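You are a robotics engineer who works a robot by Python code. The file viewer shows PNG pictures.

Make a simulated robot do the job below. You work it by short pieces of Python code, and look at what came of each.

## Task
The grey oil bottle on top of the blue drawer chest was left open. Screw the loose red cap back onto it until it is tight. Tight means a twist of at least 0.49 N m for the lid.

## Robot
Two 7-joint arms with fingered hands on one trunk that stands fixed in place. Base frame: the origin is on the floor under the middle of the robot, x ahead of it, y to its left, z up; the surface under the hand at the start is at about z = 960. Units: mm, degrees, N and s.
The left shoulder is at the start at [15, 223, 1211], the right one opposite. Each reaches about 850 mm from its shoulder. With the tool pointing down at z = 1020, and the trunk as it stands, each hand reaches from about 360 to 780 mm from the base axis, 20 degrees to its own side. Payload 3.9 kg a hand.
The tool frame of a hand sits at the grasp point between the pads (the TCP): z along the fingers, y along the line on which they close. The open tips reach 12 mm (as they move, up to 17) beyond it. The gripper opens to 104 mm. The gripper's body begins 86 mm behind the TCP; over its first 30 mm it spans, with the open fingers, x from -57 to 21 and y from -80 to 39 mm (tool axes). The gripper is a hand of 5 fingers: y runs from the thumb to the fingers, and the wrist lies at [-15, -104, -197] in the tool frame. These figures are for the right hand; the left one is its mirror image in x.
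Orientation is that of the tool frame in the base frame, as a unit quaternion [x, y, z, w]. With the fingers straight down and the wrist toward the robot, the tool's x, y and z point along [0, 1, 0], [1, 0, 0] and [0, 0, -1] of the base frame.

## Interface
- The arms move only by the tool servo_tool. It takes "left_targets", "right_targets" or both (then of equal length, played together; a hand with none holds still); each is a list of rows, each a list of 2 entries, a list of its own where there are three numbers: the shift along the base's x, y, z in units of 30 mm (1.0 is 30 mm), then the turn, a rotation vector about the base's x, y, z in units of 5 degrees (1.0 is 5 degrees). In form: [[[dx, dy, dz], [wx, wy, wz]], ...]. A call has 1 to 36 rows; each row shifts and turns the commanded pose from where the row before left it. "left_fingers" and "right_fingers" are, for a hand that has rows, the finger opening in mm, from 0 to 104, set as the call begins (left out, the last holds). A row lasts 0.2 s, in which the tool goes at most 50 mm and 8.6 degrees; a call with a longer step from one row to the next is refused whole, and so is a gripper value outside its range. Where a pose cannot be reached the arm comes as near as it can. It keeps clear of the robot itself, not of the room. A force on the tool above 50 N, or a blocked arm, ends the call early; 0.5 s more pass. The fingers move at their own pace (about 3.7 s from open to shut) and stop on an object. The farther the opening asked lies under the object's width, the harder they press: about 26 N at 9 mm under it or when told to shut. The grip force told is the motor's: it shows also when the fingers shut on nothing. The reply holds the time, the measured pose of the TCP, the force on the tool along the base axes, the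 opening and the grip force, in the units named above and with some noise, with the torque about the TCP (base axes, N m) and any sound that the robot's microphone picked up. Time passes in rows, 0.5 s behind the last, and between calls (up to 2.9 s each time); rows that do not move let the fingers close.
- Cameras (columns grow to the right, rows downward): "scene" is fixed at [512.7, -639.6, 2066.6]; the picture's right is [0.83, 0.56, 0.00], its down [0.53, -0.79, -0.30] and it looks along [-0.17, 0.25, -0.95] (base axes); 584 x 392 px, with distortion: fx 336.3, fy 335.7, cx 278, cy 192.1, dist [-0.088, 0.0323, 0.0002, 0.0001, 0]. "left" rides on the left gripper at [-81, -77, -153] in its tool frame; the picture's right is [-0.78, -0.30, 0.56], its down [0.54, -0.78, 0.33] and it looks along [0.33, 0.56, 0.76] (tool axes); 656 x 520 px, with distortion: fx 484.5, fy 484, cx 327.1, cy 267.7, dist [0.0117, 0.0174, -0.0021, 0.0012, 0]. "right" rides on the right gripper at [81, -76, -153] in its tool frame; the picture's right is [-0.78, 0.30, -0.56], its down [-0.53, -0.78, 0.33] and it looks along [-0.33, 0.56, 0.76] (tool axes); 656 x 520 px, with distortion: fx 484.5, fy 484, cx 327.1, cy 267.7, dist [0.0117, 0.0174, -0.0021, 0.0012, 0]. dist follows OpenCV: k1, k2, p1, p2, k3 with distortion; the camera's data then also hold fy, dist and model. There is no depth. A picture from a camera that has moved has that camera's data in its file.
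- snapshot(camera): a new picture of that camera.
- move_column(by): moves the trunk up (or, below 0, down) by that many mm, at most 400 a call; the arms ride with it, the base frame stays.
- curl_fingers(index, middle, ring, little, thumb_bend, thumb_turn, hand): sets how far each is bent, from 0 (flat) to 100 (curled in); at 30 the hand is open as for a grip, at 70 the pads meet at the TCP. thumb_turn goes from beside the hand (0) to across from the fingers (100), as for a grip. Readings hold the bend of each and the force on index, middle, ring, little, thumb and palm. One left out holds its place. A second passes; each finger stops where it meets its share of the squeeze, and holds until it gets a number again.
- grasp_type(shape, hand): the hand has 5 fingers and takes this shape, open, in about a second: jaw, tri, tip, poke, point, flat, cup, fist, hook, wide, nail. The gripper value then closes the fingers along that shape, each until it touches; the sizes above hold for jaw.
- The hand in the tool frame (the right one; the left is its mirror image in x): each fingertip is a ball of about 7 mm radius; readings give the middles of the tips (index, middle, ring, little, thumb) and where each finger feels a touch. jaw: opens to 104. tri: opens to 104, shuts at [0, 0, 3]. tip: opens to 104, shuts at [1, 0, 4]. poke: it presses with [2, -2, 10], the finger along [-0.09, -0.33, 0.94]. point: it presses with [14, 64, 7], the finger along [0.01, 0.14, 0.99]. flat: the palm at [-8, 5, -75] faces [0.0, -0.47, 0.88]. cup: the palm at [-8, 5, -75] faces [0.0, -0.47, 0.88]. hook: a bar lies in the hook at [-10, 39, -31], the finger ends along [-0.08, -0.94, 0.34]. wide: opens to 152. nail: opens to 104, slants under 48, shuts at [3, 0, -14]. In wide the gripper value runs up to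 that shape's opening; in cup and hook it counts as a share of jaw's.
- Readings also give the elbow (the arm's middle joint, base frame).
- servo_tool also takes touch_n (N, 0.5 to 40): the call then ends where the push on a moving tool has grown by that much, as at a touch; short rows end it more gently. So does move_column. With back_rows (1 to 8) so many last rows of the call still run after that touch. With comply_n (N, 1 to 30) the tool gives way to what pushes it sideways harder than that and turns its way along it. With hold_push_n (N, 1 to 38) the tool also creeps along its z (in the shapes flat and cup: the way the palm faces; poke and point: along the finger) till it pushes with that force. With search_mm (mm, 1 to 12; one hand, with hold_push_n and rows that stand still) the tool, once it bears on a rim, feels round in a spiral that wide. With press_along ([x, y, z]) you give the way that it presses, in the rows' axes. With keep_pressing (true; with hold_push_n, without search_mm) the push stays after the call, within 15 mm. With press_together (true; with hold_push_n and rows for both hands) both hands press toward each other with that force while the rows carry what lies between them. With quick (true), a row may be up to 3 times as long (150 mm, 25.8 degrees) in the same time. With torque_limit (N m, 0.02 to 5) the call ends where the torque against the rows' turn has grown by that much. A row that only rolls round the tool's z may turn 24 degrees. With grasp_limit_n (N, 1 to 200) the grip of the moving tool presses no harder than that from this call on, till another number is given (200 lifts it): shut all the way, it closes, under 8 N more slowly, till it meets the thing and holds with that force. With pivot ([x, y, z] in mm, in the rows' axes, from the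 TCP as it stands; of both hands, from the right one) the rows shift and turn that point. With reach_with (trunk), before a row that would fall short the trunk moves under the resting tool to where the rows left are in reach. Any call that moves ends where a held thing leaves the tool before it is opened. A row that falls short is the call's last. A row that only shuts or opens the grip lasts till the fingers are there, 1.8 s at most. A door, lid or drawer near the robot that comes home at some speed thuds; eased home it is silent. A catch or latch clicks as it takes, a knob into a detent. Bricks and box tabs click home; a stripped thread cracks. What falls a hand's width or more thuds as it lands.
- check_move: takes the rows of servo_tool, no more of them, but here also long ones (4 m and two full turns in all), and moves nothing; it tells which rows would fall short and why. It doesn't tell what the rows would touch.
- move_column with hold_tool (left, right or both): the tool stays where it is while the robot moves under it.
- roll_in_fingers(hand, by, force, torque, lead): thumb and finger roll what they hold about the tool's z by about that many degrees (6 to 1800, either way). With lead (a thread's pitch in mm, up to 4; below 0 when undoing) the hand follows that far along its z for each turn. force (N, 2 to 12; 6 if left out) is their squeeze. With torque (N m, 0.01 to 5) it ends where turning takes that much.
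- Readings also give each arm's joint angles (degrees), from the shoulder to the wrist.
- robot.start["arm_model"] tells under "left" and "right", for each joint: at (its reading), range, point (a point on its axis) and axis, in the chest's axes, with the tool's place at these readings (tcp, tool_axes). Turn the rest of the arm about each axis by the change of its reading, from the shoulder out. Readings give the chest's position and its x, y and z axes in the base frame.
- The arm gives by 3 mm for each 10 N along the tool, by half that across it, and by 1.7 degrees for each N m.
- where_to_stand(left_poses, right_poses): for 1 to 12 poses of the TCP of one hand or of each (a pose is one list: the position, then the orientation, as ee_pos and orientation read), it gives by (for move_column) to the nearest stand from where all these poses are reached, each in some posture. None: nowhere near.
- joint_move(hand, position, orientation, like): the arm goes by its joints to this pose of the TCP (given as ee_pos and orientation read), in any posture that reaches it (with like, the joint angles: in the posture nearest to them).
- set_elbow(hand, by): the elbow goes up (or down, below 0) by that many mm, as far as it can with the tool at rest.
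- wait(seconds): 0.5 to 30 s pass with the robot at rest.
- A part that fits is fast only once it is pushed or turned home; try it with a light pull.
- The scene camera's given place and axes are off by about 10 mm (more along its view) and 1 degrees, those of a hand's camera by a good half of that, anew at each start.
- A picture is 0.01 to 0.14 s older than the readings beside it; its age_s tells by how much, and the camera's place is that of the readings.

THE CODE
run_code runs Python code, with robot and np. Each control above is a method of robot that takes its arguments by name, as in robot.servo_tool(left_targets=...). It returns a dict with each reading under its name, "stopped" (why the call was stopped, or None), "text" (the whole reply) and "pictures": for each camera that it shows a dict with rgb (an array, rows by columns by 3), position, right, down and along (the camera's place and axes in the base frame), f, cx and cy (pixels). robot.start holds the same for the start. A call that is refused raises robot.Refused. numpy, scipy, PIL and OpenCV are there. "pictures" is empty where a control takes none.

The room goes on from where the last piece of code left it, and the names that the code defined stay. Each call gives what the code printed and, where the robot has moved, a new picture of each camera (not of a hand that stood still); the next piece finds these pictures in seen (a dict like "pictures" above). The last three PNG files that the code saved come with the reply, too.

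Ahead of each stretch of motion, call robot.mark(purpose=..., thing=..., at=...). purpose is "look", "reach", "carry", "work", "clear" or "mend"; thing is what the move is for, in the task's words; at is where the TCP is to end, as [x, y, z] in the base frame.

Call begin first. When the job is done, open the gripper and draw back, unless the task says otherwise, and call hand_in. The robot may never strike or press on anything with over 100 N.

Request:
begin()

```text
The code runs in /workdir/runs/start0.
time_s: 0.0
left_ee_pos: [368.2, -2.6, 1327.4]
left_orientation: [0.706, 0.708, 0.0, 0.0]
left_ft_force: [0.2, 0.0, 0.1]
left_wrist_torque: [-0.03, -0.01, 0.01]
left_width: 103.6
left_gripper_force: 0.1
left_shape: jaw
left_bend: [30.0, 30.0, 30.0, 30.0, 30.0, 97.0]
left_finger forces: [0.1, 0.1, 0.0, 0.0, 0.0, 0.1]
left_fingertips: [[-6.0, 57.4, 3.8], [10.9, 58.8, 3.5], [27.6, 60.3, -0.3], [42.8, 56.7, -18.7], [0.3, -59.4, 2.5]]
left_joint angles: [128.1, 16.0, -72.0, 96.0, 92.1, -107.9, 80.4]
left_elbow: [265.9, 296.2, 1408.2]
right_ee_pos: [317.0, -493.9, 1373.2]
right_orientation: [0.707, 0.707, 0.001, -0.001]
right_ft_force: [0.0, -0.8, 0.0]
right_wrist_torque: [0.02, 0.01, -0.03]
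right_width: 103.7
right_gripper_force: 0.0
right_shape: jaw
right_bend: [30.0, 30.0, 30.0, 30.0, 30.0, 97.0]
right_finger forces: [0.0, 0.1, 0.0, 0.0, 0.0, 0.0]
right_fingertips: [[6.3, 58.2, 3.7], [-10.7, 59.2, 4.1], [-27.8, 59.3, 0.4], [-43.7, 56.8, -19.0], [-0.4, -59.2, 2.1]]
right_joint angles: [22.7, 130.5, 2.7, 82.9, 131.1, -81.4, -3.7]
right_elbow: [-44.7, -474.0, 1417.1]
trunk travel left (down, up): [-325.0, 66.0]
chest position: [-26.2, -2.5, 1210.2]
chest axes: [[0.9999, -0.0002, -0.017], [0.0002, 1.0, 0.0019], [0.017, -0.0019, 0.9999]]
at 0 s; pictures: scene, right, left
```

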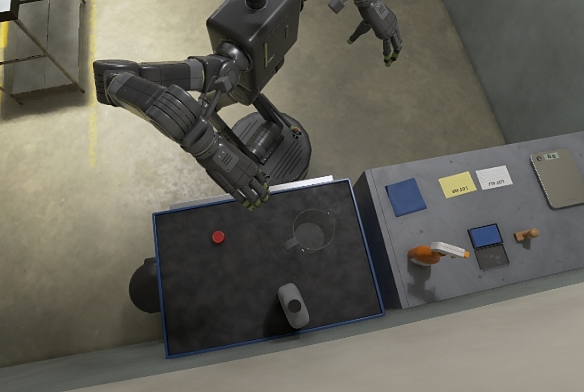

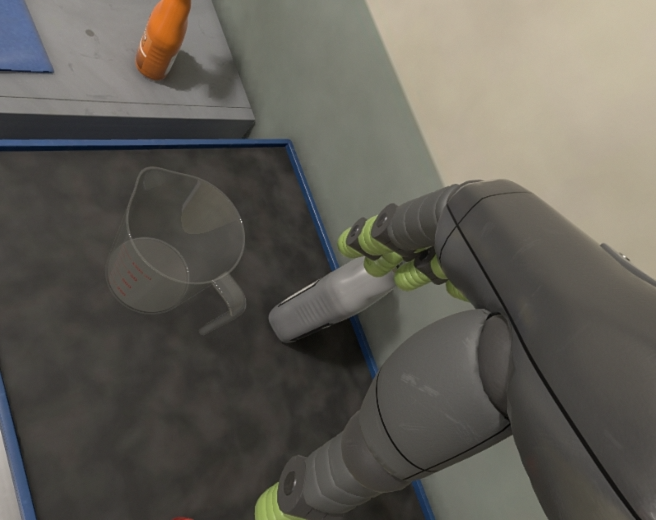

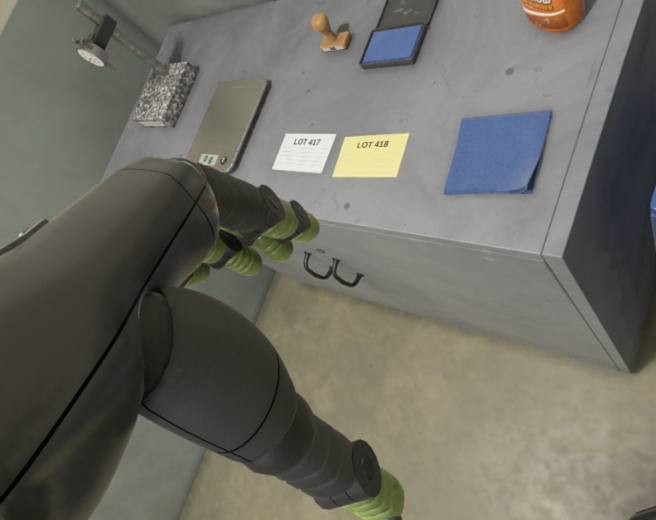

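```python
import numpy as np, cv2
from PIL import Image
S=robot.start
print(S.keys())
for k,p in S['pictures'].items():
    print(k,{a:(b if a!='rgb' else b.shape) for a,b in p.items()})
print(S['arm_model'])
def up(p,box,sc,name):
    im=Image.fromarray(p['rgb']).crop(box); im=im.resize((im.width*sc,im.height*sc),Image.LANCZOS); im.save(name)
up(S['pictures']['scene'],(130,150,410,370),4,'a.png')
up(S['pictures']['right'],(0,120,480,520),2,'b.png')
```

```text
dict_keys(['stopped', 'text', 'time_s', 'left_ee_pos', 'left_orientation', 'left_ft_force', 'left_wrist_torque', 'left_width', 'left_gripper_force', 'left_shape', 'left_bend', 'left_finger forces', 'left_fingertips', 'left_joint angles', 'left_elbow', 'right_ee_pos', 'right_orientation', 'right_ft_force', 'right_wrist_torque', 'right_width', 'right_gripper_force', 'right_shape', 'right_bend', 'right_finger forces', 'right_fingertips', 'right_joint angles', 'right_elbow', 'trunk travel left (down, up)', 'chest position', 'chest axes', 'pictures', 'arm_model'])
scene {'position': array([ 512.7, -639.6, 2066.6]), 'right': array([0.831 , 0.5563, 0.    ]), 'down': array([ 0.5309, -0.7931, -0.2986]), 'along': array([-0.1661,  0.2481, -0.9544]), 'f': 336.3, 'cx': 278.0, 'cy': 192.1, 'fy': 335.7, 'dist': array([-0.088 ,  0.0323,  0.0002,  0.0001,  0.    ]), 'model': 'radial', 'age_s': 0.032, 'rgb': (392, 584, 3)}
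right {'position': array([ 239.4, -413.8, 1525.1]), 'right': array([ 0.2968, -0.7765,  0.5559]), 'down': array([-0.7767, -0.535 , -0.3326]), 'along': array([ 0.5557, -0.3331, -0.7618]), 'f': 484.5, 'cx': 327.1, 'cy': 267.7, 'fy': 484.0, 'dist': array([ 0.0117,  0.0174, -0.0021,  0.0012,  0.    ]), 'model': 'radial', 'age_s': 0.025, 'rgb': (520, 656, 3)}
left {'position': array([ 291.9,  -83.3, 1480.4]), 'right': array([-0.2958, -0.7763, -0.5566]), 'down': array([-0.7769,  0.5345, -0.3325]), 'along': array([ 0.5557,  0.3342, -0.7613]), 'f': 484.5, 'cx': 327.1, 'cy': 267.7, 'fy': 484.0, 'dist': array([ 0.0117,  0.0174, -0.0021,  0.0012,  0.    ]), 'model': 'radial', 'age_s': 0.05, 'rgb': (520, 656, 3)}
{'left': {'at': [128.12, 16.02, -71.97, 95.95, 92.09, -107.89, 80.42], 'range': [[-66.0, 170.0], [-23.0, 147.0], [-147.0, 147.0], [2.0, 144.0], [-164.0, 164.0], [-115.0, 115.0], [-172.0, 172.0]], 'point': [[40.3, 155.8, 0.3], [40.3, 225.3, 0.2], [114.6, 252.6, 58.4], [288.4, 297.8, 202.5], [297.4, 210.8, 248.3], [284.4, 18.1, 319.0], [318.2, 18.0, 275.6]], 'axis': [[0.0, -1.0, 0.0019], [-0.6171, 0.0015, 0.7869], [-0.7564, -0.2771, -0.5926], [0.654, -0.2989, -0.695], [0.063, 0.937, -0.3436], [-0.7772, -0.1699, -0.6058], [-0.6151, 0.0027, 0.7884]], 'slides': [False, False, False, False, False, False, False], 'tcp': [392.2, 2.4, 123.6], 'tool_axes': [[-0.0011, 1.0, -0.0042], [0.9999, 0.0011, 0.0168], [0.0168, -0.0042, -0.9999]]}, 'right': {'at': [22.69, 130.47, 2.71, 82.85, 131.07, -81.44, -3.74], 'range': [[-66.0, 170.0], [-23.0, 147.0], [-147.0, 147.0], [2.0, 144.0], [-164.0, 164.0], [-115.0, 115.0], [-172.0, 172.0]], 'point': [[40.3, -151.3, 0.9], [40.3, -220.8, 1.0], [15.7, -295.4, 60.0], [-23.5, -469.0, 206.0], [53.4, -490.3, 264.3], [232.2, -503.3, 365.0], [266.1, -503.4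, 321.6]], 'axis': [[0.0, -1.0, 0.0019], [-0.9227, -0.0007, -0.3855], [-0.2502, -0.7597, 0.6002], [-0.3365, 0.6496, 0.6818], [0.8696, -0.0634, 0.4896], [-0.0513, -0.998, -0.0381], [0.615, -0.0015, -0.7885]], 'slides': [False, False, False, False, False, False, False], 'tcp': [339.9, -488.7, 169.5], 'tool_axes': [[-0.0002, 1.0, -0.002], [0.9999, 0.0002, 0.0166], [0.0166, -0.002, -0.9999]]}}
at 0 s; pictures: a.png, b.png
```

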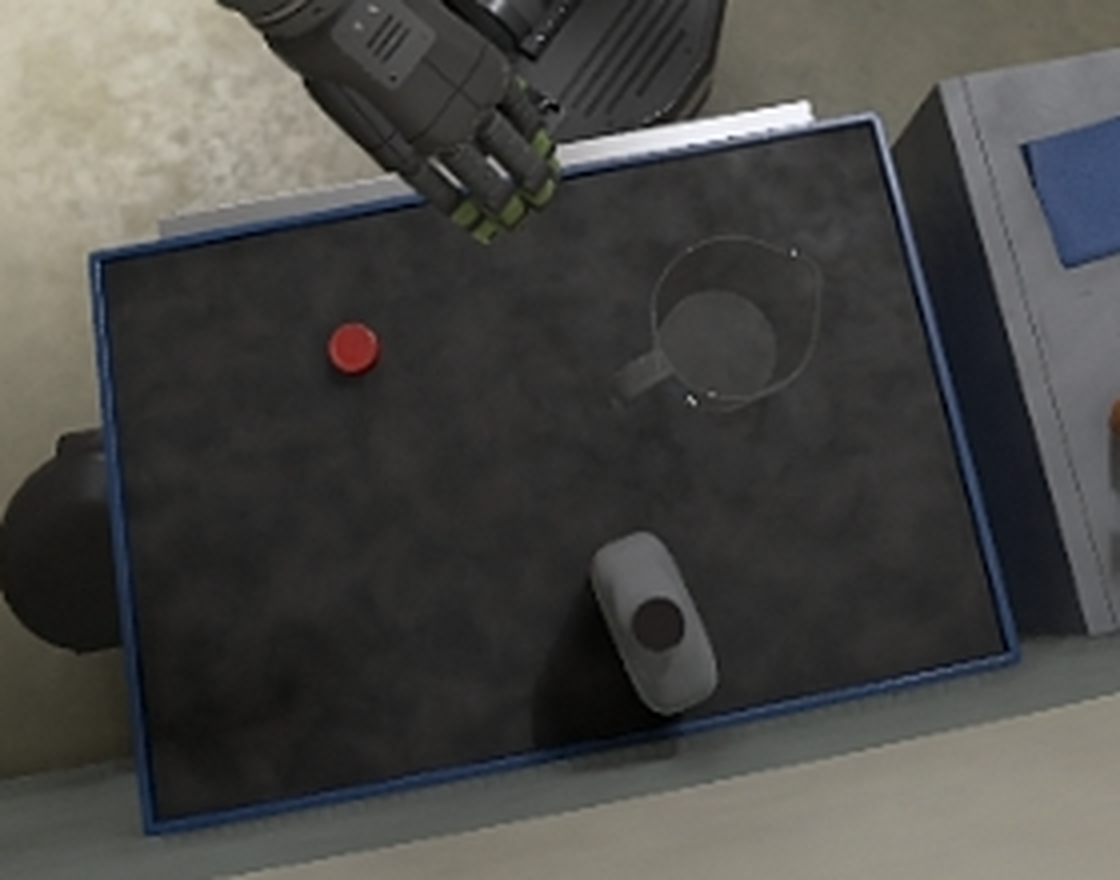

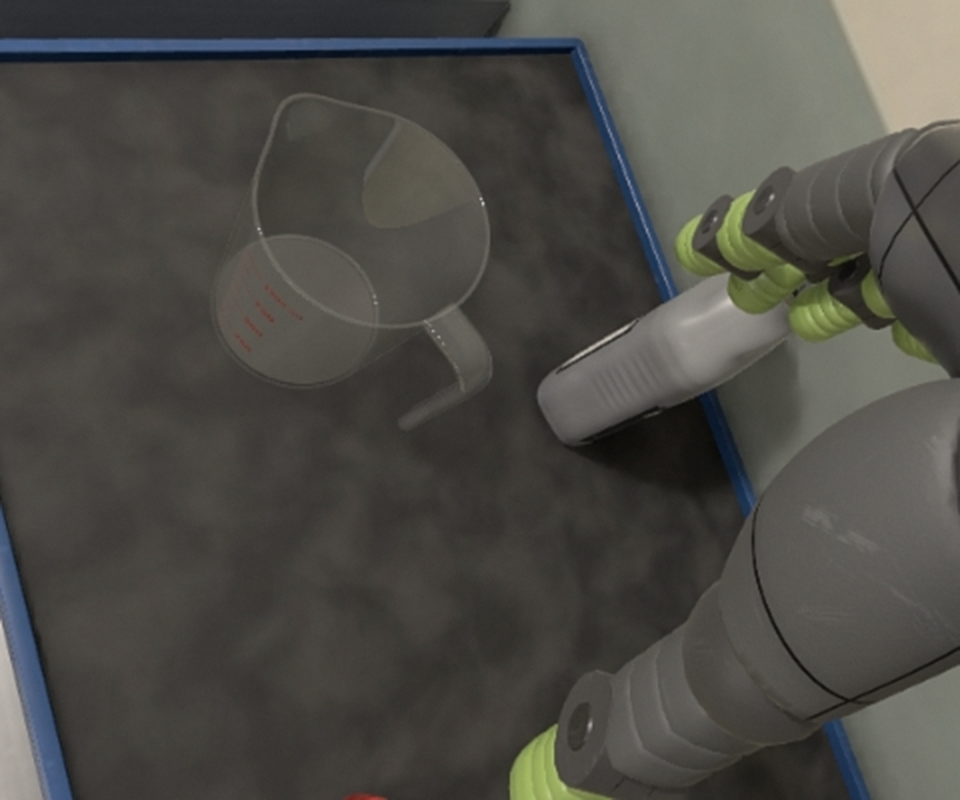

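```python
from scipy.spatial.transform import Rotation as Rot
np.set_printoptions(precision=2,suppress=True,linewidth=150)
def K(p): return np.array([[p['f'],0,p['cx']],[0,p['fy'],p['cy']],[0,0,1.]])
def Rc(p): return np.array([p['right'],p['down'],p['along']]).T
def ray(p,u,v):
    x=cv2.undistortPoints(np.array([[[u,v]]],float),K(p),np.array(p['dist']))[0,0]
    d=Rc(p)@np.array([x[0],x[1],1]); return np.array(p['position'],float),d/np.linalg.norm(d)
def onz(p,u,v,z):
    o,d=ray(p,u,v); return o+d*(z-o[2])/d[2]
def proj(p,X):
    X=np.atleast_2d(np.array(X,float)); c=(X-p['position'])@Rc(p)
    return cv2.projectPoints(c,np.zeros(3),np.zeros(3),K(p),np.array(p['dist']))[0][:,0]
def tri(*obs):
    A=np.zeros((3,3));b=np.zeros(3);rs=[]
    for p,u,v in obs:
        o,d=ray(p,u,v);M=np.eye(3)-np.outer(d,d);A+=M;b+=M@o;rs.append((o,M))
    X=np.linalg.solve(A,b); return X,[round(float(np.linalg.norm(M@(X-o))),1) for o,M in rs]
sc=S['pictures']['scene'];r0=S['pictures']['right'];l0=S['pictures']['left']
A=lambda x,y:(130+x/4-.5,150+y/4-.5)
B=lambda x,y:(x/2-.5,120+y/2-.5)
print('corner far right',tri((sc,*A(1016,659)),(r0,*B(580,43))))
print('spout',tri((sc,*A(818,268)),(r0,*B(292,96))))
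print('handle top',tri((sc,*A(662,360)),(r0,*B(442,312))))
print('jug bottom',tri((sc,*A(716,347)),(r0,*B(296,310))))
for z in (960,975,990):
    print(z,[onz(sc,*A(*c),z) for c in [(93,257),(876,117),(1016,659),(149,830),(353,349)]])
for z in (1100,1150,1200): print(onz(sc,*A(658,624),z))
print(onz(r0,*B(365,797),975))
print([onz(r0,*B(*c),960) for c in [(540,392),(568,445)]])
up(sc,(265,270,325,340),14,'a.png')
up(r0,(255,230,425,360),6,'b.png')
```

```text
corner far right (array([ 815.43, -510.65,  967.2 ]), [7.7, 7.7])
spout (array([ 520.69, -373.27, 1113.3 ]), [10.3, 10.3])
handle top (array([ 463.06, -487.88, 1114.85]), [5.7, 5.7])
jug bottom (array([ 486.21, -435.85,  983.31]), [8.7, 8.7])
960 [array([   7.29, -654.85,  960.  ]), array([ 498.13, -173.64,  960.  ]), array([ 820.77, -502.62,  960.  ]), array([ 331.79, -982.05,  960.  ]), array([ 240.34, -592.78,  960.  ])]
975 [array([  14.14, -654.64,  975.  ]), array([ 498.33, -179.96,  975.  ]), array([ 816.59, -504.48,  975.  ]), array([ 334.24, -977.41,  975.  ]), array([ 244.03, -593.42,  975.  ])]
990 [array([  20.99, -654.44,  990.  ]), array([ 498.52, -186.27,  990.  ]), array([ 812.42, -506.34,  990.  ]), array([ 336.7 , -972.76,  990.  ]), array([ 247.73, -594.05,  990.  ])]
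[ 562.97 -635.69 1100.  ]
[ 560.37 -635.9  1150.  ]
[ 557.77 -636.1  1200.  ]
[ 272.49 -602.47  975.  ]
[array([ 530.62, -606.55,  960.  ]), array([ 507.63, -639.95,  960.  ])]
at 0 s; pictures: a.png, b.png
```

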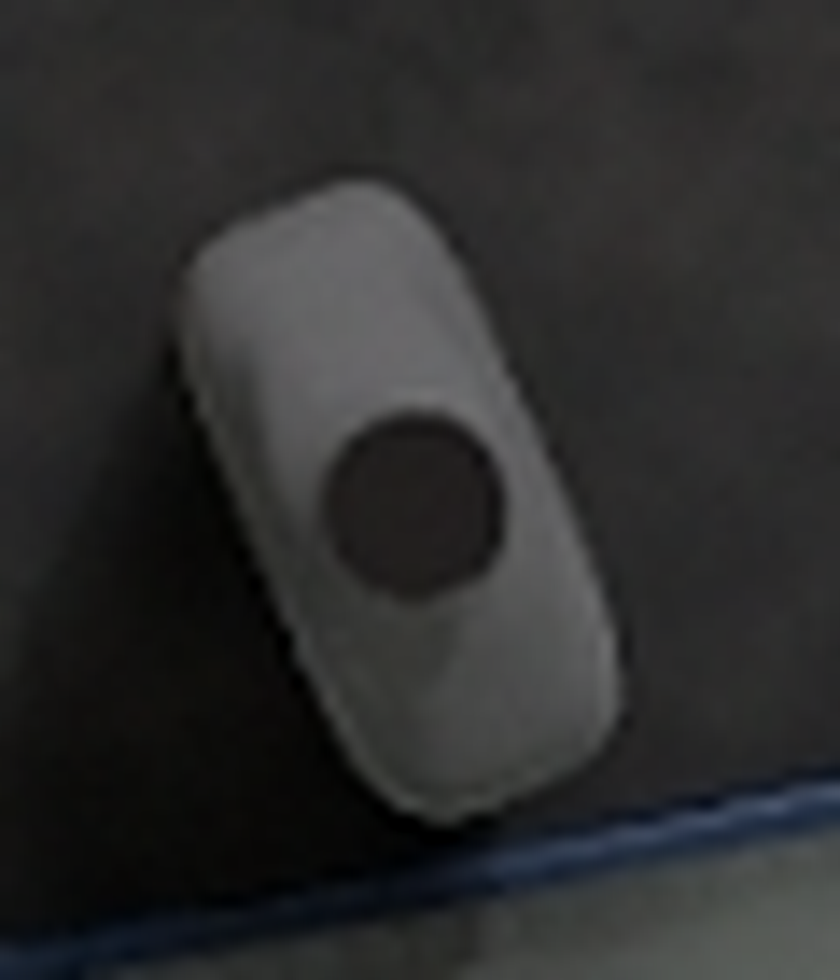

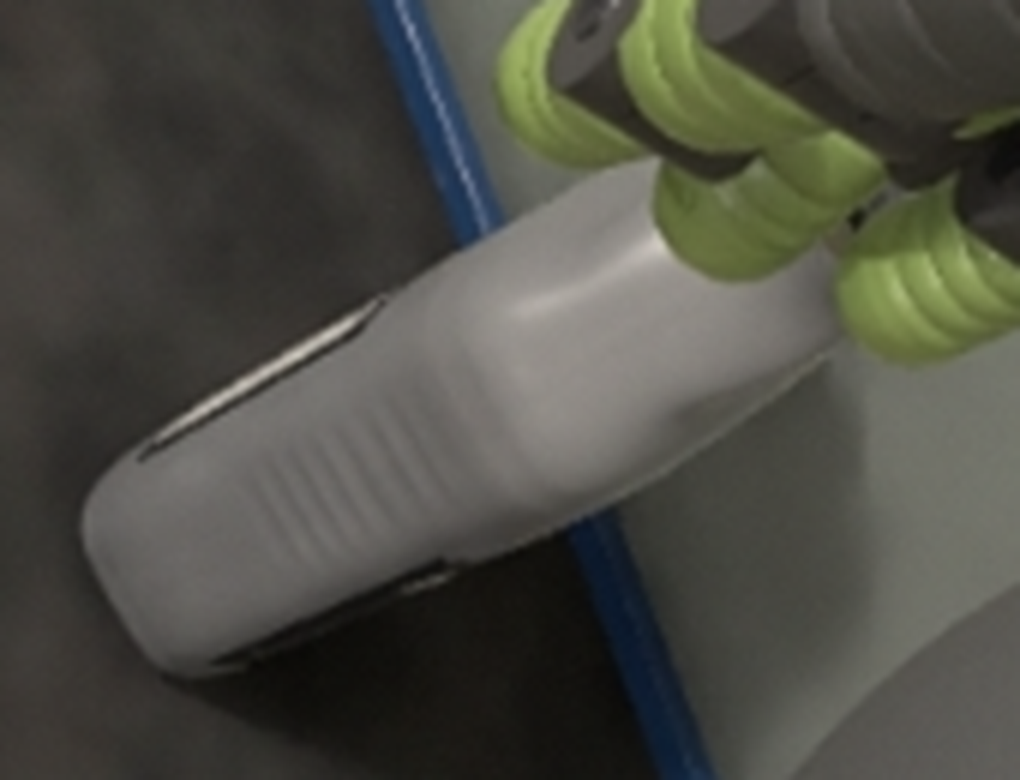

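```python
print(tri((sc,265+414/14-.5,270+507/14-.5),(r0,405,262)))
def Ryaw(a):
    return Rot.from_euler('z',a,degrees=True)*Rot.from_matrix(np.array([[0,1,0],[1,0,0],[0,0,-1.]]).T)
def pose(p,R): return list(map(float,p))+list(map(float,R.as_quat()))
for a in (40,20,0,-20,-45,-70,-90,-110,-130):
    try:
        r=robot.where_to_stand(right_poses=[pose([562,-648,1190],Ryaw(a))]); print(a,r['text'])
    except robot.Refused as e: print(a,e)
# left hand, horizontal toward the bottle
z=np.array([.6,-.8,0]);y=np.array([.8,.6,0]);Rl=Rot.from_matrix(np.array([np.cross(y,z),y,z]).T)
print(robot.where_to_stand(left_poses=[pose([530,-620,1090],Rl)])['text'])
```

```text
(array([ 555.79, -640.51, 1183.46]), [5.3, 5.3])
40 by: None
20 by: None
0 by: None
-20 by: None
-45 by: None
-70 by: None
-90 by: None
-110 by: None
-130 by: None
by: None
at 0 s; pictures: scene
```

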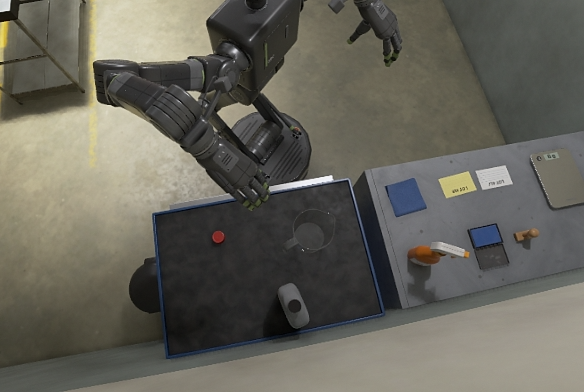

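```python
def rows_to(p0,R0,p1,R1,n):
    d=(np.array(p1,float)-np.array(p0,float))/n/30; w=(R1*R0.inv()).as_rotvec(degrees=True)/n/5
    return [[d.tolist(),w.tolist()] for _ in range(n)]
pR=np.array(S['right_ee_pos']);RR=Rot.from_quat(S['right_orientation'])
pL=np.array(S['left_ee_pos']);RL=Rot.from_quat(S['left_orientation'])
for a in (0,-45,-80):
    print(a,robot.check_move(right_targets=rows_to(pR,RR,[558,-642,1190],Ryaw(a),6))['text'])
print(robot.check_move(right_targets=rows_to(pR,RR,[250,-600,975],Ryaw(-45),6))['text'])
print(robot.check_move(left_targets=rows_to(pL,RL,[530,-620,1090],Rl,8))['text'])
AM=S['arm_model']
def fk(hand,q,chest=None,ax=None,full=False):
    m=AM[hand];chest=np.array(S['chest position'] if chest is None else chest);ax=np.array(S['chest axes'] if ax is None else ax).T
    R=np.eye(3);t=np.zeros(3);P=[];Z=[]
    for i in range(7):
        a=np.array(m['axis'][i]);a=a/np.linalg.norm(a);p=np.array(m['point'][i])
        P.append(ax@(R@p+t)+chest);Z.append(ax@R@a)
        Ri=cv2.Rodrigues(a*np.radians(q[i]-m['at'][i]))[0]
        t=t+R@(p-Ri@p);R=R@Ri
    X=ax@(R@np.array(m['tcp'])+t)+chest;Rt=ax@R@np.array(m['tool_axes']).T
    return (X,Rt,np.array(P),np.array(Z)) if full else (X,Rt)
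print(fk('right',S['right_joint angles'],full=True))
```

```text
0 right hand would fall short: row 6 (row 6: the arm is stretched; short by 15.0 mm and 0.0 degrees; the last pose is in reach with the trunk moved by 50.0 mm; with reach_with the robot looks for a place from which the rows are in reach)
right fingertips at the last pose, as now bent (base frame): [[617.0, -635.0, 1187.0], [618.0, -652.0, 1186.0], [618.0, -669.0, 1190.0], [616.0, -684.0, 1209.0], [500.0, -641.0, 1188.0]]
-45 every row is in reach
right fingertips at the last pose, as now bent (base frame): [[604.0, -677.0, 1187.0], [593.0, -690.0, 1186.0], [581.0, -702.0, 1190.0], [569.0, -711.0, 1209.0], [517.0, -599.0, 1188.0]]
-80 every row is in reach
right fingertips at the last pose, as now bent (base frame): [[575.0, -697.0, 1187.0], [558.0, -701.0, 1186.0], [541.0, -704.0, 1190.0], [526.0, -704.0, 1209.0], [548.0, -583.0, 1188.0]]
every row is in reach
right fingertips at the last pose, as now bent (base frame): [[296.0, -635.0, 972.0], [284.0, -648.0, 971.0], [272.0, -660.0, 975.0], [260.0, -669.0, 994.0], [209.0, -557.0, 973.0]]
left hand would fall short: row 5, 6, 7, 8 (row 5: joint 2 at its end (1 is at the shoulder); short by 61.0 mm and 9.0 degrees; no clear posture reaches the last pose from here; with reach_with the robot looks for a place from which the rows are in reach)
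left fingertips at the last pose, as now bent (base frame): [[579.0, -586.0, 1096.0], [580.0, -587.0, 1079.0], [579.0, -583.0, 1062.0], [565.0, -569.0, 1047.0], [484.0, -656.0, 1090.0]]
(array([ 316.5 , -491.27, 1373.  ]), array([[ 0.,  1., -0.],
       [ 1., -0.,  0.],
       [ 0., -0., -1.]]), array([[  14.08, -153.81, 1210.13],
       [  14.07, -223.31, 1210.1 ],
       [  -9.57, -297.98, 1269.4 ],
       [ -46.37, -471.78, 1415.8 ],
       [  31.54, -493.14, 1472.72],
       [ 212.09, -506.24, 1570.26],
       [ 245.26, -506.26, 1526.29]]), array([[-0.  , -1.  , -0.  ],
       [-0.93,  0.  , -0.37],
       [-0.24, -0.76,  0.6 ],
       [-0.32,  0.65,  0.69],
       [ 0.88, -0.06,  0.47],
       [-0.05, -1.  , -0.04],
       [ 0.6 , -0.  , -0.8 ]]))
at 0 s; pictures: scene
```

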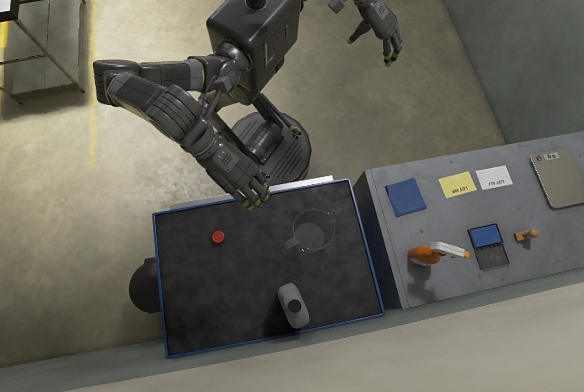

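```python
for z in (1175,1130):
  for a in (10,0,-10,-20,-90,-100,-110):
    rows=rows_to(pR,RR,[250,-600,1000],Ryaw(-15),2)+rows_to([250,-600,1000],Ryaw(-15),[400,-620,1175],Ryaw(-15),2)+rows_to([400,-620,1175],Ryaw(-15),[560,-646,z],Ryaw(-30),2)+rows_to([560,-646,z],Ryaw(-30),[560,-646,z],Ryaw(a),2)
    print(z,a,robot.check_move(right_targets=rows)['text'].split('\n')[0][:170])
def cam_at(p,R):
    M=R.as_matrix();c=dict(r0);Rt=RR.as_matrix().T@Rc(r0);t=RR.as_matrix().T@(r0['position']-pR)
    W=M@Rt;c.update(position=np.array(p)+M@t,right=W[:,0],down=W[:,1],along=W[:,2]);return c
for p in ([285,-550,1260],[270,-580,1200],[255,-597,1100],[255,-597,1030],[400,-620,1230],[480,-630,1230],[558,-642,1225]):
    print(p,proj(cam_at(p,Ryaw(-15)),[[558,-642,1185],[252,-600,980],p]).ravel())
```

```text
1175 10 right hand would fall short: row 8 (row 8: the arm is stretched; short by 1.0 mm and 16.0 degrees; no clear posture reaches the last pose from here; it does with the tool
1175 0 right hand would fall short: row 8 (row 8: the arm is stretched; short by 1.0 mm and 7.0 degrees; the last pose is in reach with the trunk moved by 50.0 mm; with reach_wi
1175 -10 every row is in reach
1175 -20 every row is in reach
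1175 -90 right hand would fall short: row 8 (row 8: the arm is stretched; short by 1.0 mm and 6.0 degrees; the last pose is in reach with the trunk moved by 50.0 mm; with reach_wi
1175 -100 right hand would fall short: row 8 (row 8: the arm is stretched; short by 1.0 mm and 15.0 degrees; no clear posture reaches the last pose from here; it does with the tool
1175 -110 right hand would fall short: row 8 (row 8: the arm is stretched; short by 2.0 mm and 25.0 degrees; no clear posture reaches the last pose from here; it does with the tool
1130 10 right hand would fall short: row 8 (row 8: the arm is stretched; short by 2.0 mm and 8.0 degrees; no clear posture reaches the last pose from here; it does with the tool 
1130 0 every row is in reach
1130 -10 every row is in reach
1130 -20 every row is in reach
1130 -90 every row is in reach
1130 -100 right hand would fall short: row 8 (row 8: joint 4 at its end (1 is at the shoulder); short by 3.0 mm and 7.0 degrees; no clear posture reaches the last pose from here; i
1130 -110 right hand would fall short: row 8 (row 8: the arm is stretched; short by 2.0 mm and 17.0 degrees; no clear posture reaches the last pose from here; it does with the tool
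[285, -550, 1260] [396.74  82.33 187.7  471.07 329.18 354.  ]
[270, -580, 1200] [421.34  -5.06 180.62 442.99 329.18 354.  ]
[255, -597, 1100] [ 528.04 -182.5   215.23  401.22  329.18  354.  ]
[255, -597, 1030] [ 682.72 -377.26  273.21  382.89  329.18  354.  ]
[400, -620, 1230] [339.14 129.91  50.03 664.78 329.18 354.  ]
[480, -630, 1230] [312.77 235.1  -41.64 889.28 329.18 354.  ]
[558, -642, 1225] [ 278.84  371.47 -246.68 1353.32  329.18  354.  ]
at 0 s; pictures: scene
```

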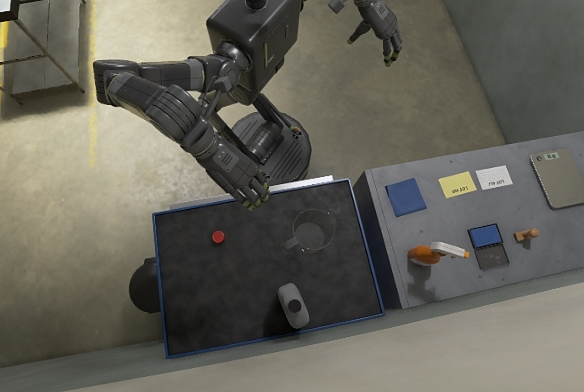

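```python
st={'p':pR.copy(),'R':RR,'r':S}
views={'r0':r0}
def show(r):
    st['r']=r
    R=Rot.from_quat(r['right_orientation']);M=R.as_matrix()
    print('t',r['time_s'],'stopped',r['stopped'],'pos',r['right_ee_pos'],'yaw %.1f'%np.degrees(np.arctan2(M[1,1],M[0,1])),'tilt',np.degrees(M[:2,2]))
    for k in ('ft_force','wrist_torque','width','gripper_force','finger forces','fingertips','joint angles','elbow'): print('  ',k,r.get('right_'+k))
    ex=[k for k in r if k not in S]
    for k in ex: print('  +',k,r[k])
def go(p,R=None,n=6,**kw):
    R=st['R'] if R is None else R
    r=robot.servo_tool(right_targets=rows_to(st['p'],st['R'],p,R,n),**kw)
    st['p']=np.array(p,float);st['R']=R;show(r);return r
robot.mark(purpose='reach',thing='red cap',at=[252,-600,972])
show(robot.grasp_type(shape='tri',hand='right'))
r=go([286,-546,1250],Ryaw(-12),5,right_fingers=80)
print(r['text'])
```

```text
t 0.9 stopped None pos [316.8, -493.9, 1373.2] yaw -0.0 tilt [0.08 0.24]
   ft_force [0.3, 1.0, 0.4]
   wrist_torque [0.0, 0.03, 0.0]
   width 102.0
   gripper_force 0.1
   finger forces [0.0, 0.0, 0.0, 0.0, 0.1, 0.1]
   fingertips [[7.4, 57.9, 2.4], [-8.9, 59.0, 4.7], [-25.0, -7.1, -49.5], [-36.2, -9.8, -55.1], [-0.4, -59.2, 2.1]]
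   joint angles [22.8, 130.4, 2.7, 82.9, 131.1, -81.5, -3.7]
   elbow [-44.7, -474.0, 1417.1]
t 3.1 stopped None pos [285.9, -543.9, 1250.7] yaw -12.1 tilt [-0.11 -0.23]
   ft_force [-0.3, -0.6, -0.6]
   wrist_torque [0.03, -0.02, 0.0]
   width 79.1
   gripper_force 0.0
   finger forces [0.0, 0.1, 0.0, 0.0, 0.1, 0.0]
   fingertips [[9.3, 46.5, 3.9], [-8.4, 46.9, 4.2], [-25.4, -7.2, -55.1], [-35.5, -8.0, -62.3], [0.2, -47.4, 2.6]]
   joint angles [45.5, 126.6, -26.2, 102.7, 116.2, -69.1, 7.5]
   elbow [-105.5, -491.7, 1354.9]
  + right joints allow a turn about the tool's z of [150.0, -100.0]
time_s: 3.1
left_ee_pos: [367.1, -2.2, 1328.8]
left_orientation: [0.707, 0.707, 0.0, 0.0]
left_ft_force: [-1.0, -0.4, 0.2]
left_wrist_torque: [-0.02, -0.02, -0.01]
left_width: 103.6
left_gripper_force: 0.0
left_shape: jaw
left_bend: [30.0, 30.0, 30.0, 30.0, 30.0, 97.0]
left_finger forces: [0.0, 0.1, 0.0, 0.0, 0.0, 0.0]
left_fingertips: [[-6.0, 57.4, 3.8], [10.9, 58.8, 3.5], [27.6, 60.3, -0.3], [42.8, 56.7, -18.7], [0.3, -59.4, 2.5]]
left_joint angles: [128.2, 16.0, -71.9, 95.9, 92.1, -108.0, 80.3]
left_elbow: [268.5, 294.5, 1407.2]
right_ee_pos: [285.9, -543.9, 1250.7]
right_orientation: [0.778, 0.629, -0.002, 0.001]
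right_ft_force: [-0.3, -0.6, -0.6]
right_wrist_torque: [0.03, -0.02, 0.0]
right_width: 79.1
right_gripper_force: 0.0
right_shape: tri
right_bend: [39.0, 40.0, 95.0, 96.0, 40.0, 99.0]
right_finger forces: [0.0, 0.1, 0.0, 0.0, 0.1, 0.0]
right_fingertips: [[9.3, 46.5, 3.9], [-8.4, 46.9, 4.2], [-25.4, -7.2, -55.1], [-35.5, -8.0, -62.3], [0.2, -47.4, 2.6]]
right_joint angles: [45.5, 126.6, -26.2, 102.7, 116.2, -69.1, 7.5]
right_elbow: [-105.5, -491.7, 1354.9]
right joints allow a turn about the tool's z of: [150.0, -100.0]
trunk travel left (down, up): [-325.0, 66.0]
chest position: [-26.6, -2.7, 1209.8]
chest axes: [[0.9999, 0.0, -0.0169], [0.0, 1.0, 0.0021], [0.0169, -0.0021, 0.9999]]
at 3 s; pictures: scene, right
```

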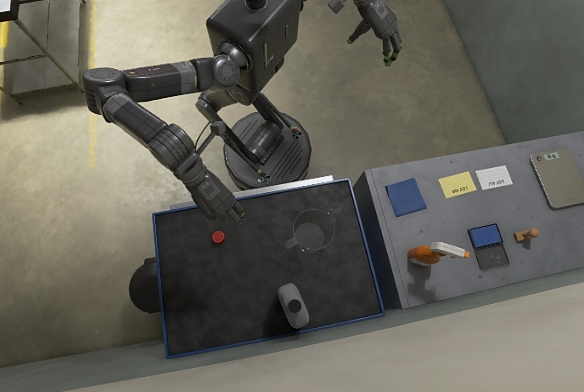

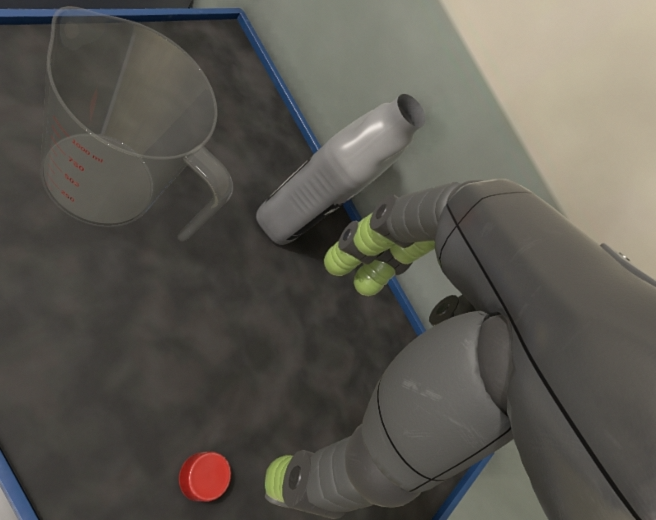

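```python
r1=views['r1']=seen['right']
up(r1,(370,80,440,150),14,'a.png')
up(r1,(170,440,240,510),14,'b.png')
print(tri((sc,265+414/14-.5,270+507/14-.5),(r1,410.5,110)))
print(tri((sc,*A(353,349)),(r1,209,476)))
print(onz(r1,209,476,980),onz(r1,209,476,970))
print('corner',tri((r0,*B(580,43)),(r1,240,11)))
print('handle end',tri((r0,*B(403,425)),(r1,181,238)))
```

```text
(array([ 557.22, -640.42, 1169.16]), [4.8, 4.8])
(array([ 254.05, -595.78, 1018.74]), [0.9, 0.9])
[ 255.81 -611.33  980.  ] [ 256.45 -615.19  970.  ]
corner (array([ 830.47, -520.55,  947.95]), [0.3, 0.3])
handle end (array([ 451.84, -528.53,  986.75]), [0.3, 0.3])
at 3 s; pictures: a.png, b.png
```

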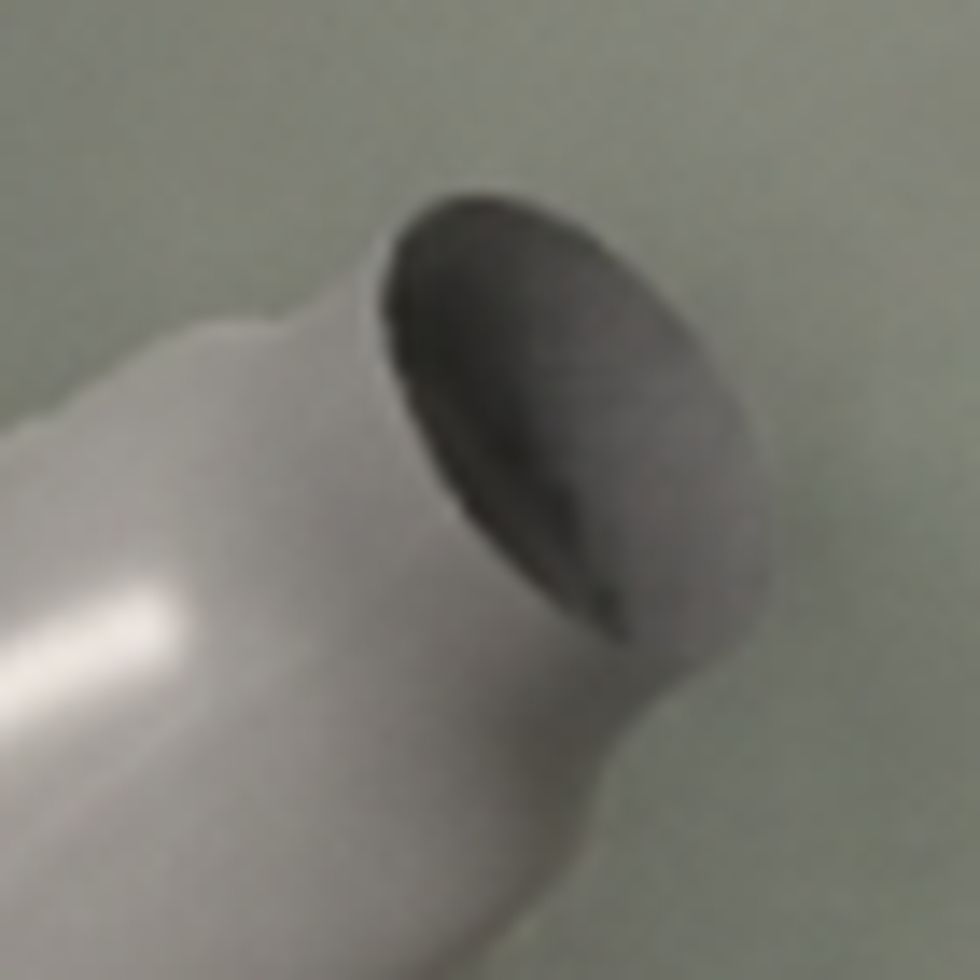

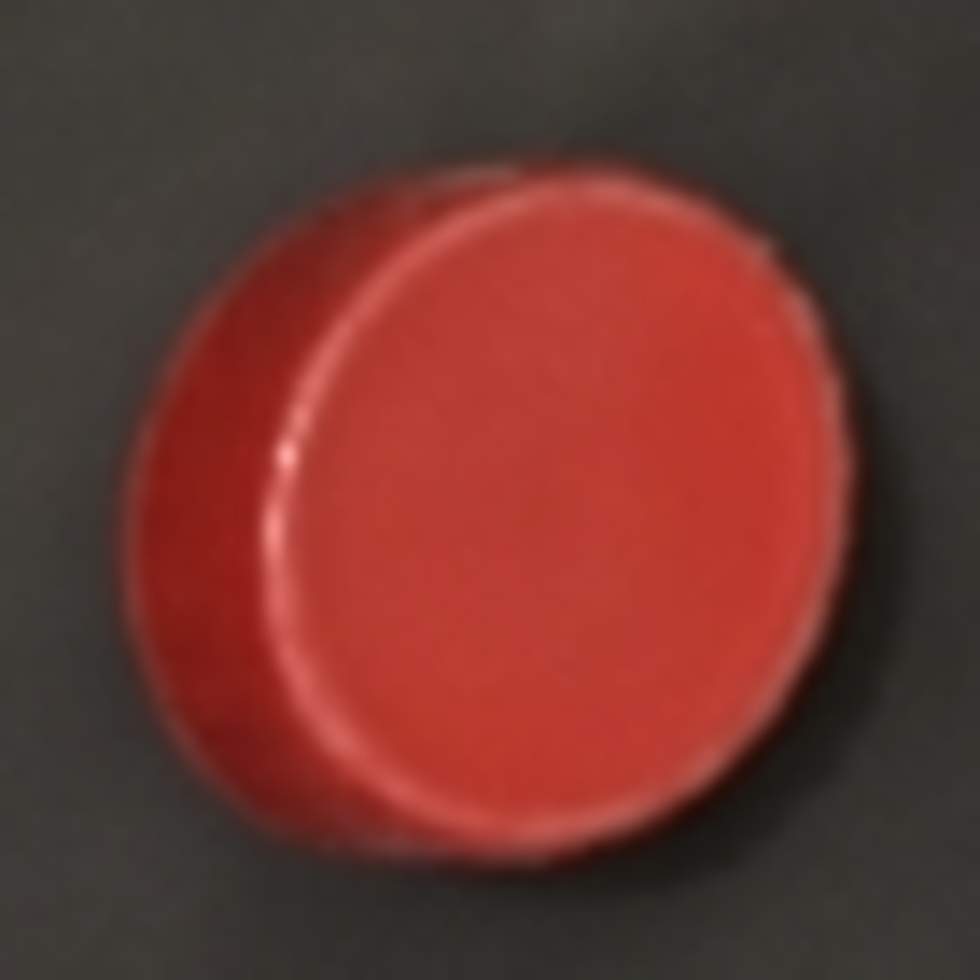

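```python
r=go([258,-612,1060],None,6,right_fingers=70)
```

```text
t 4.8 stopped None pos [256.4, -610.3, 1060.0] yaw -12.0 tilt [-0.09 -0.07]
   ft_force [0.1, 0.7, -0.6]
   wrist_torque [0.01, -0.02, -0.01]
   width 72.4
   gripper_force 0.1
   finger forces [0.0, 0.0, 0.0, 0.0, 0.0, 0.0]
   fingertips [[8.6, 42.7, 3.9], [-8.9, 41.2, 4.2], [-25.4, -7.2, -55.1], [-35.5, -8.0, -62.3], [0.1, -43.5, 2.9]]
   joint angles [60.1, 125.3, -69.0, 108.0, 107.7, -43.2, -4.7]
   elbow [-131.9, -501.0, 1305.8]
  + right joints allow a turn about the tool's z of [200.0, -100.0]
at 5 s; pictures: scene, right
```

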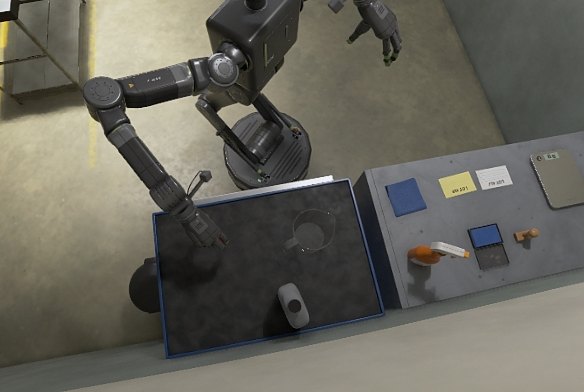

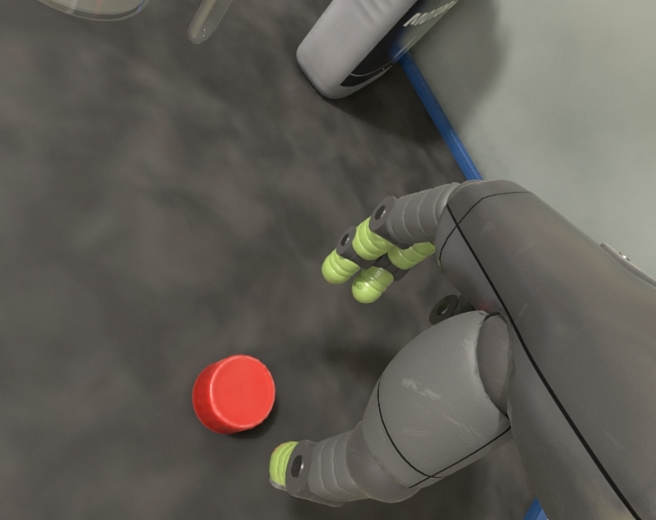

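```python
r2=views['r2']=seen['right']; rd={'r2':st['r']}
from scipy.optimize import least_squares
from scipy import ndimage as ndi
def red_edge(p,c=None):
    im=p['rgb'].astype(float);s=im[...,0]-(im[...,1]+im[...,2])/2
    m=(s>35).astype(np.uint8);n,l,stt,ce=cv2.connectedComponentsWithStats(m);k=1+np.argmax(stt[1:,4]);c=ce[k]
    pts=[]
    for a in np.radians(np.arange(0,360,4)):
        t=np.arange(0,110,.1);xs=c[0]+t*np.cos(a);ys=c[1]+t*np.sin(a)
        v=ndi.map_coordinates(s,[ys,xs],order=1);mm=ndi.map_coordinates(ndi.binary_fill_holes(l==k).astype(float),[ys,xs],order=1)
        i=np.where(mm>.5)[0].max();th=(v[max(i-25,0)]+v[min(i+30,len(v)-1)])/2
        j=i-25+np.argmax(v[i-25:i+30]<th);pts.append([xs[j],ys[j]])
    return np.array(pts)
th_=np.radians(np.arange(0,360,3))
def circ(c,r): return np.array(c)+r*np.c_[np.cos(th_),np.sin(th_),0*th_]
def cyl_hull(p,x,y,zt,r,h,b=1.2):
    P=np.r_[circ([x,y,zt],r-b),circ([x,y,zt-b*.3],r-b*.3),circ([x,y,zt-b],r),circ([x,y,zt-h],r)]
    return cv2.convexHull(proj(p,P).astype(np.float32))
def sd(h,pts):
    h=h[:,0].astype(float);e=np.roll(h,-1,0)-h;n=np.c_[e[:,1],-e[:,0]];n/=np.linalg.norm(n,axis=1)[:,None]+1e-12
    if ((h.mean(0)-h)*n).sum(1).mean()>0:n=-n
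    return ((pts[:,None]-h[None])*n[None]).sum(2).max(1)
E={k:red_edge(views[k]) for k in('r1','r2')}
f=lambda x:np.concatenate([sd(cyl_hull(views[k],*x),E[k]) for k in E])
s=least_squares(f,[256,-613,975,20,20],diff_step=1e-4,loss='soft_l1');print(s.x,np.std(s.fun))
def overlay(p,box,sc_,name,polys=(),pts=()):
    im=np.array(Image.fromarray(p['rgb']).crop(box).resize(((box[2]-box[0])*sc_,(box[3]-box[1])*sc_),Image.BICUBIC))
    T=lambda q:((np.array(q).reshape(-1,2)-box[:2]+.5)*sc_).round().astype(np.int32)
    for q in polys: cv2.polylines(im,[T(q)],True,(0,255,255),1)
    for q in pts:
        for a in T(q): cv2.circle(im,tuple(map(int,a)),2,(255,255,0),-1)
    Image.fromarray(im).save(name)
def tips_w(r): return np.array(r['right_ee_pos'])+Rot.from_quat(r['right_orientation']).apply(np.array(r['right_fingertips']))
def ball(p,X,rad=7):
    d=X-p['position'];d/=np.linalg.norm(d);a=np.cross(d,[0,0,1]);a/=np.linalg.norm(a);b=np.cross(d,a)
    return proj(p,X+rad*(np.outer(np.cos(th_),a)+np.outer(np.sin(th_),b)))
overlay(r2,(170,210,450,510),4,'a.png',[cyl_hull(r2,*s.x)]+[ball(r2,X) for X in tips_w(st['r'])[[0,1,4]]])
print('handle end',tri((r0,*B(403,425)),(r1,181,238),(r2,196,39)))
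```

```text
[ 256.48 -613.52  974.49   19.45   21.2 ] 0.2518681618119844
handle end (array([ 453.42, -529.71,  983.69]), [0.9, 0.3, 1.1])
at 5 s; pictures: a.png
```

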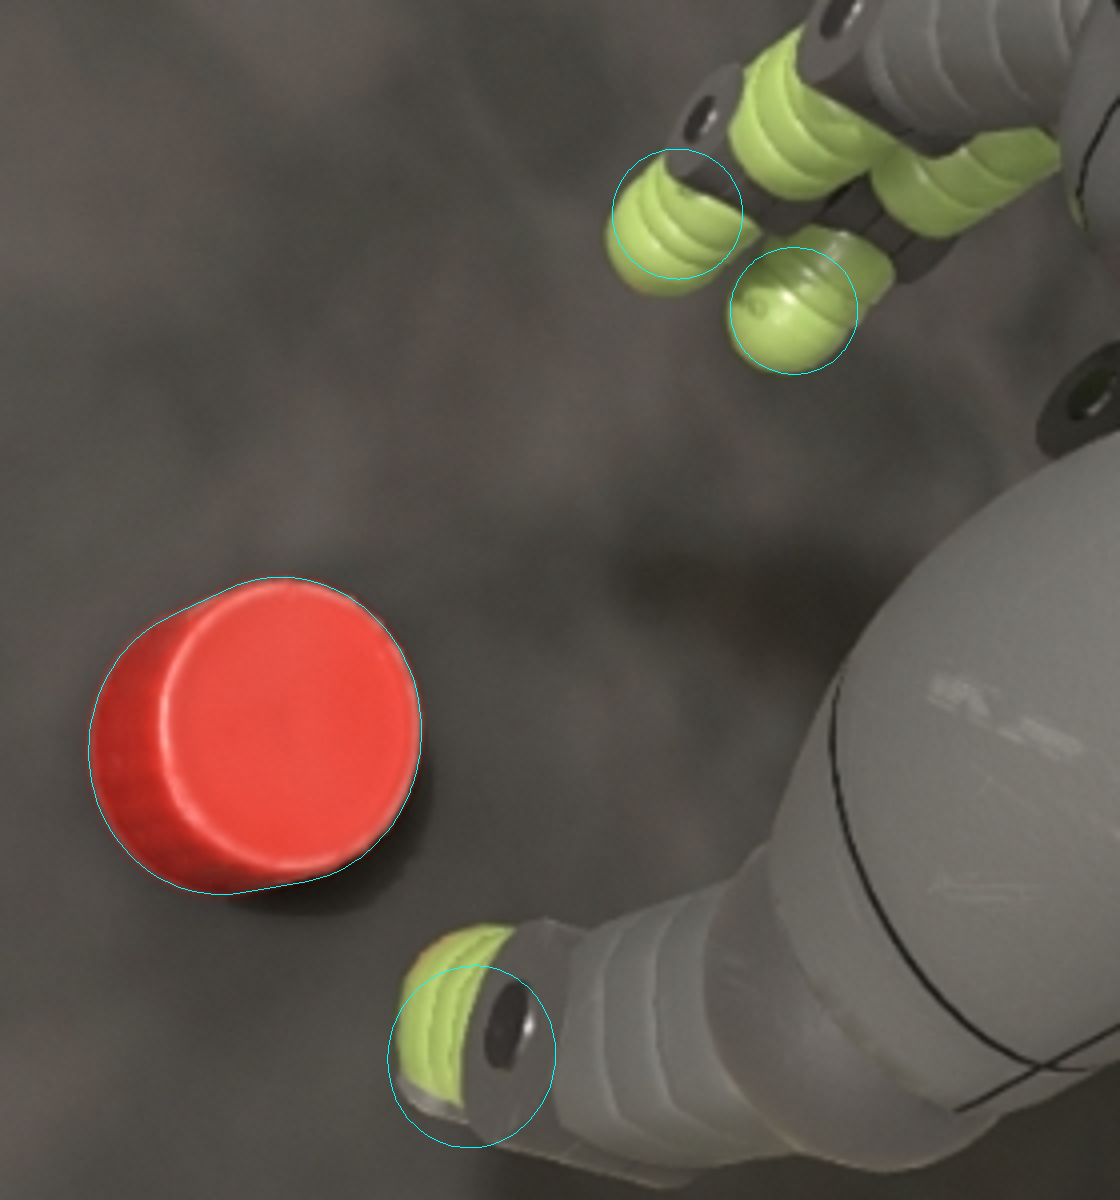

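```python
rows=rows_to(st['p'],st['R'],[256.6,-613.3,990],st['R'],3)+rows_to([256.6,-613.3,990],st['R'],[256.6,-613.3,973.5],st['R'],3)
r=robot.servo_tool(right_targets=rows,right_fingers=60);st['p']=np.array([256.6,-613.3,973.5]);show(r)
```

```text
t 6.4 stopped None pos [258.1, -612.5, 972.6] yaw -12.1 tilt [-0.09 -0.07]
   ft_force [-0.6, -0.3, -0.9]
   wrist_torque [-0.01, 0.01, -0.01]
   width 60.7
   gripper_force 0.0
   finger forces [0.0, 0.1, 0.1, 0.0, 0.0, 0.1]
   fingertips [[8.7, 37.4, 4.1], [-9.2, 36.7, 4.5], [-24.3, -6.4, -56.3], [-35.5, -8.0, -62.3], [-0.4, -37.1, 3.5]]
   joint angles [59.0, 120.7, -82.6, 107.4, 102.2, -29.1, -4.1]
   elbow [-111.4, -513.0, 1293.5]
  + right joints allow a turn about the tool's z of [0.0, -170.0]
at 6 s; pictures: scene, right
```

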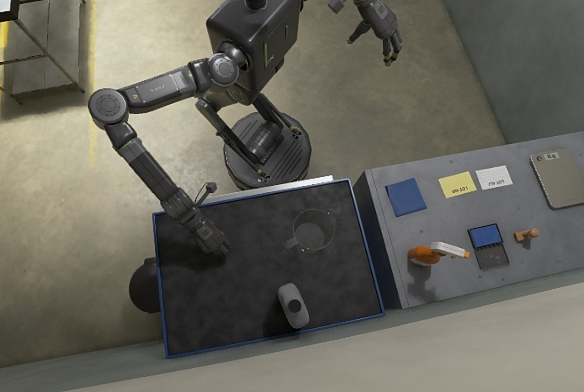

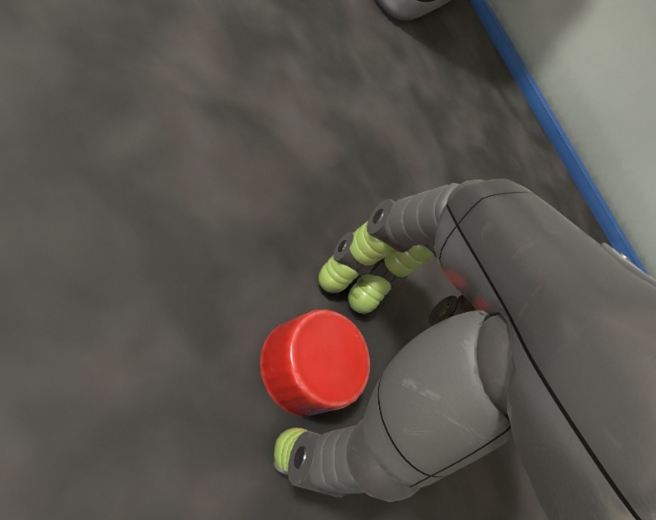

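```python
r3=views['r3']=seen['right']; rd['r3']=st['r']
E['r3']=red_edge(r3)
s=least_squares(f,s.x,diff_step=1e-4,loss='soft_l1');print(s.x,np.std(s.fun))
for i in range(3):
    q=robot.snapshot(camera='right');print(list(q.keys())[:6],q.get('right_ee_pos'),q['pictures']['right']['position'],q['pictures']['right']['along']*100,q.get('time_s'))
print(r3['position'])
overlay(r3,(230,210,450,500),4,'a.png',[cyl_hull(r3,*s.x)]+[ball(r3,X) for X in tips_w(st['r'])[[0,1,4]]])
def ortho(p,z,x0,x1,y0,y1,res=1.):
    xs=np.arange(x0,x1,res);ys=np.arange(y0,y1,res);X,Y=np.meshgrid(xs,ys)
    uv=proj(p,np.c_[X.ravel(),Y.ravel(),np.full(X.size,z)]).astype(np.float32).reshape(*X.shape,2)
    return cv2.remap(p['rgb'],uv[...,0],uv[...,1],cv2.INTER_LINEAR)
O=[ortho(views[k],954,150,600,-800,-350) for k in('r0','r1','r2','r3')]
Image.fromarray(np.clip(np.vstack([np.hstack(O[:2]),np.hstack(O[2:])])*2.,0,255).astype(np.uint8)).save('b.png')
```

```text
[ 256.62 -613.38  974.55   19.3    20.97] 0.8447338255585571
['stopped', 'text', 'taken', 'pictures'] None [ 199.6 -518.7 1124. ] [ 47.18 -44.5  -76.11] None
['stopped', 'text', 'taken', 'pictures'] None [ 199.6 -518.7 1124. ] [ 47.18 -44.5  -76.11] None
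['stopped', 'text', 'taken', 'pictures'] None [ 199.6 -518.7 1124. ] [ 47.18 -44.5  -76.11] None
[ 199.6 -518.7 1124. ]
at 6 s; pictures: a.png, b.png
```

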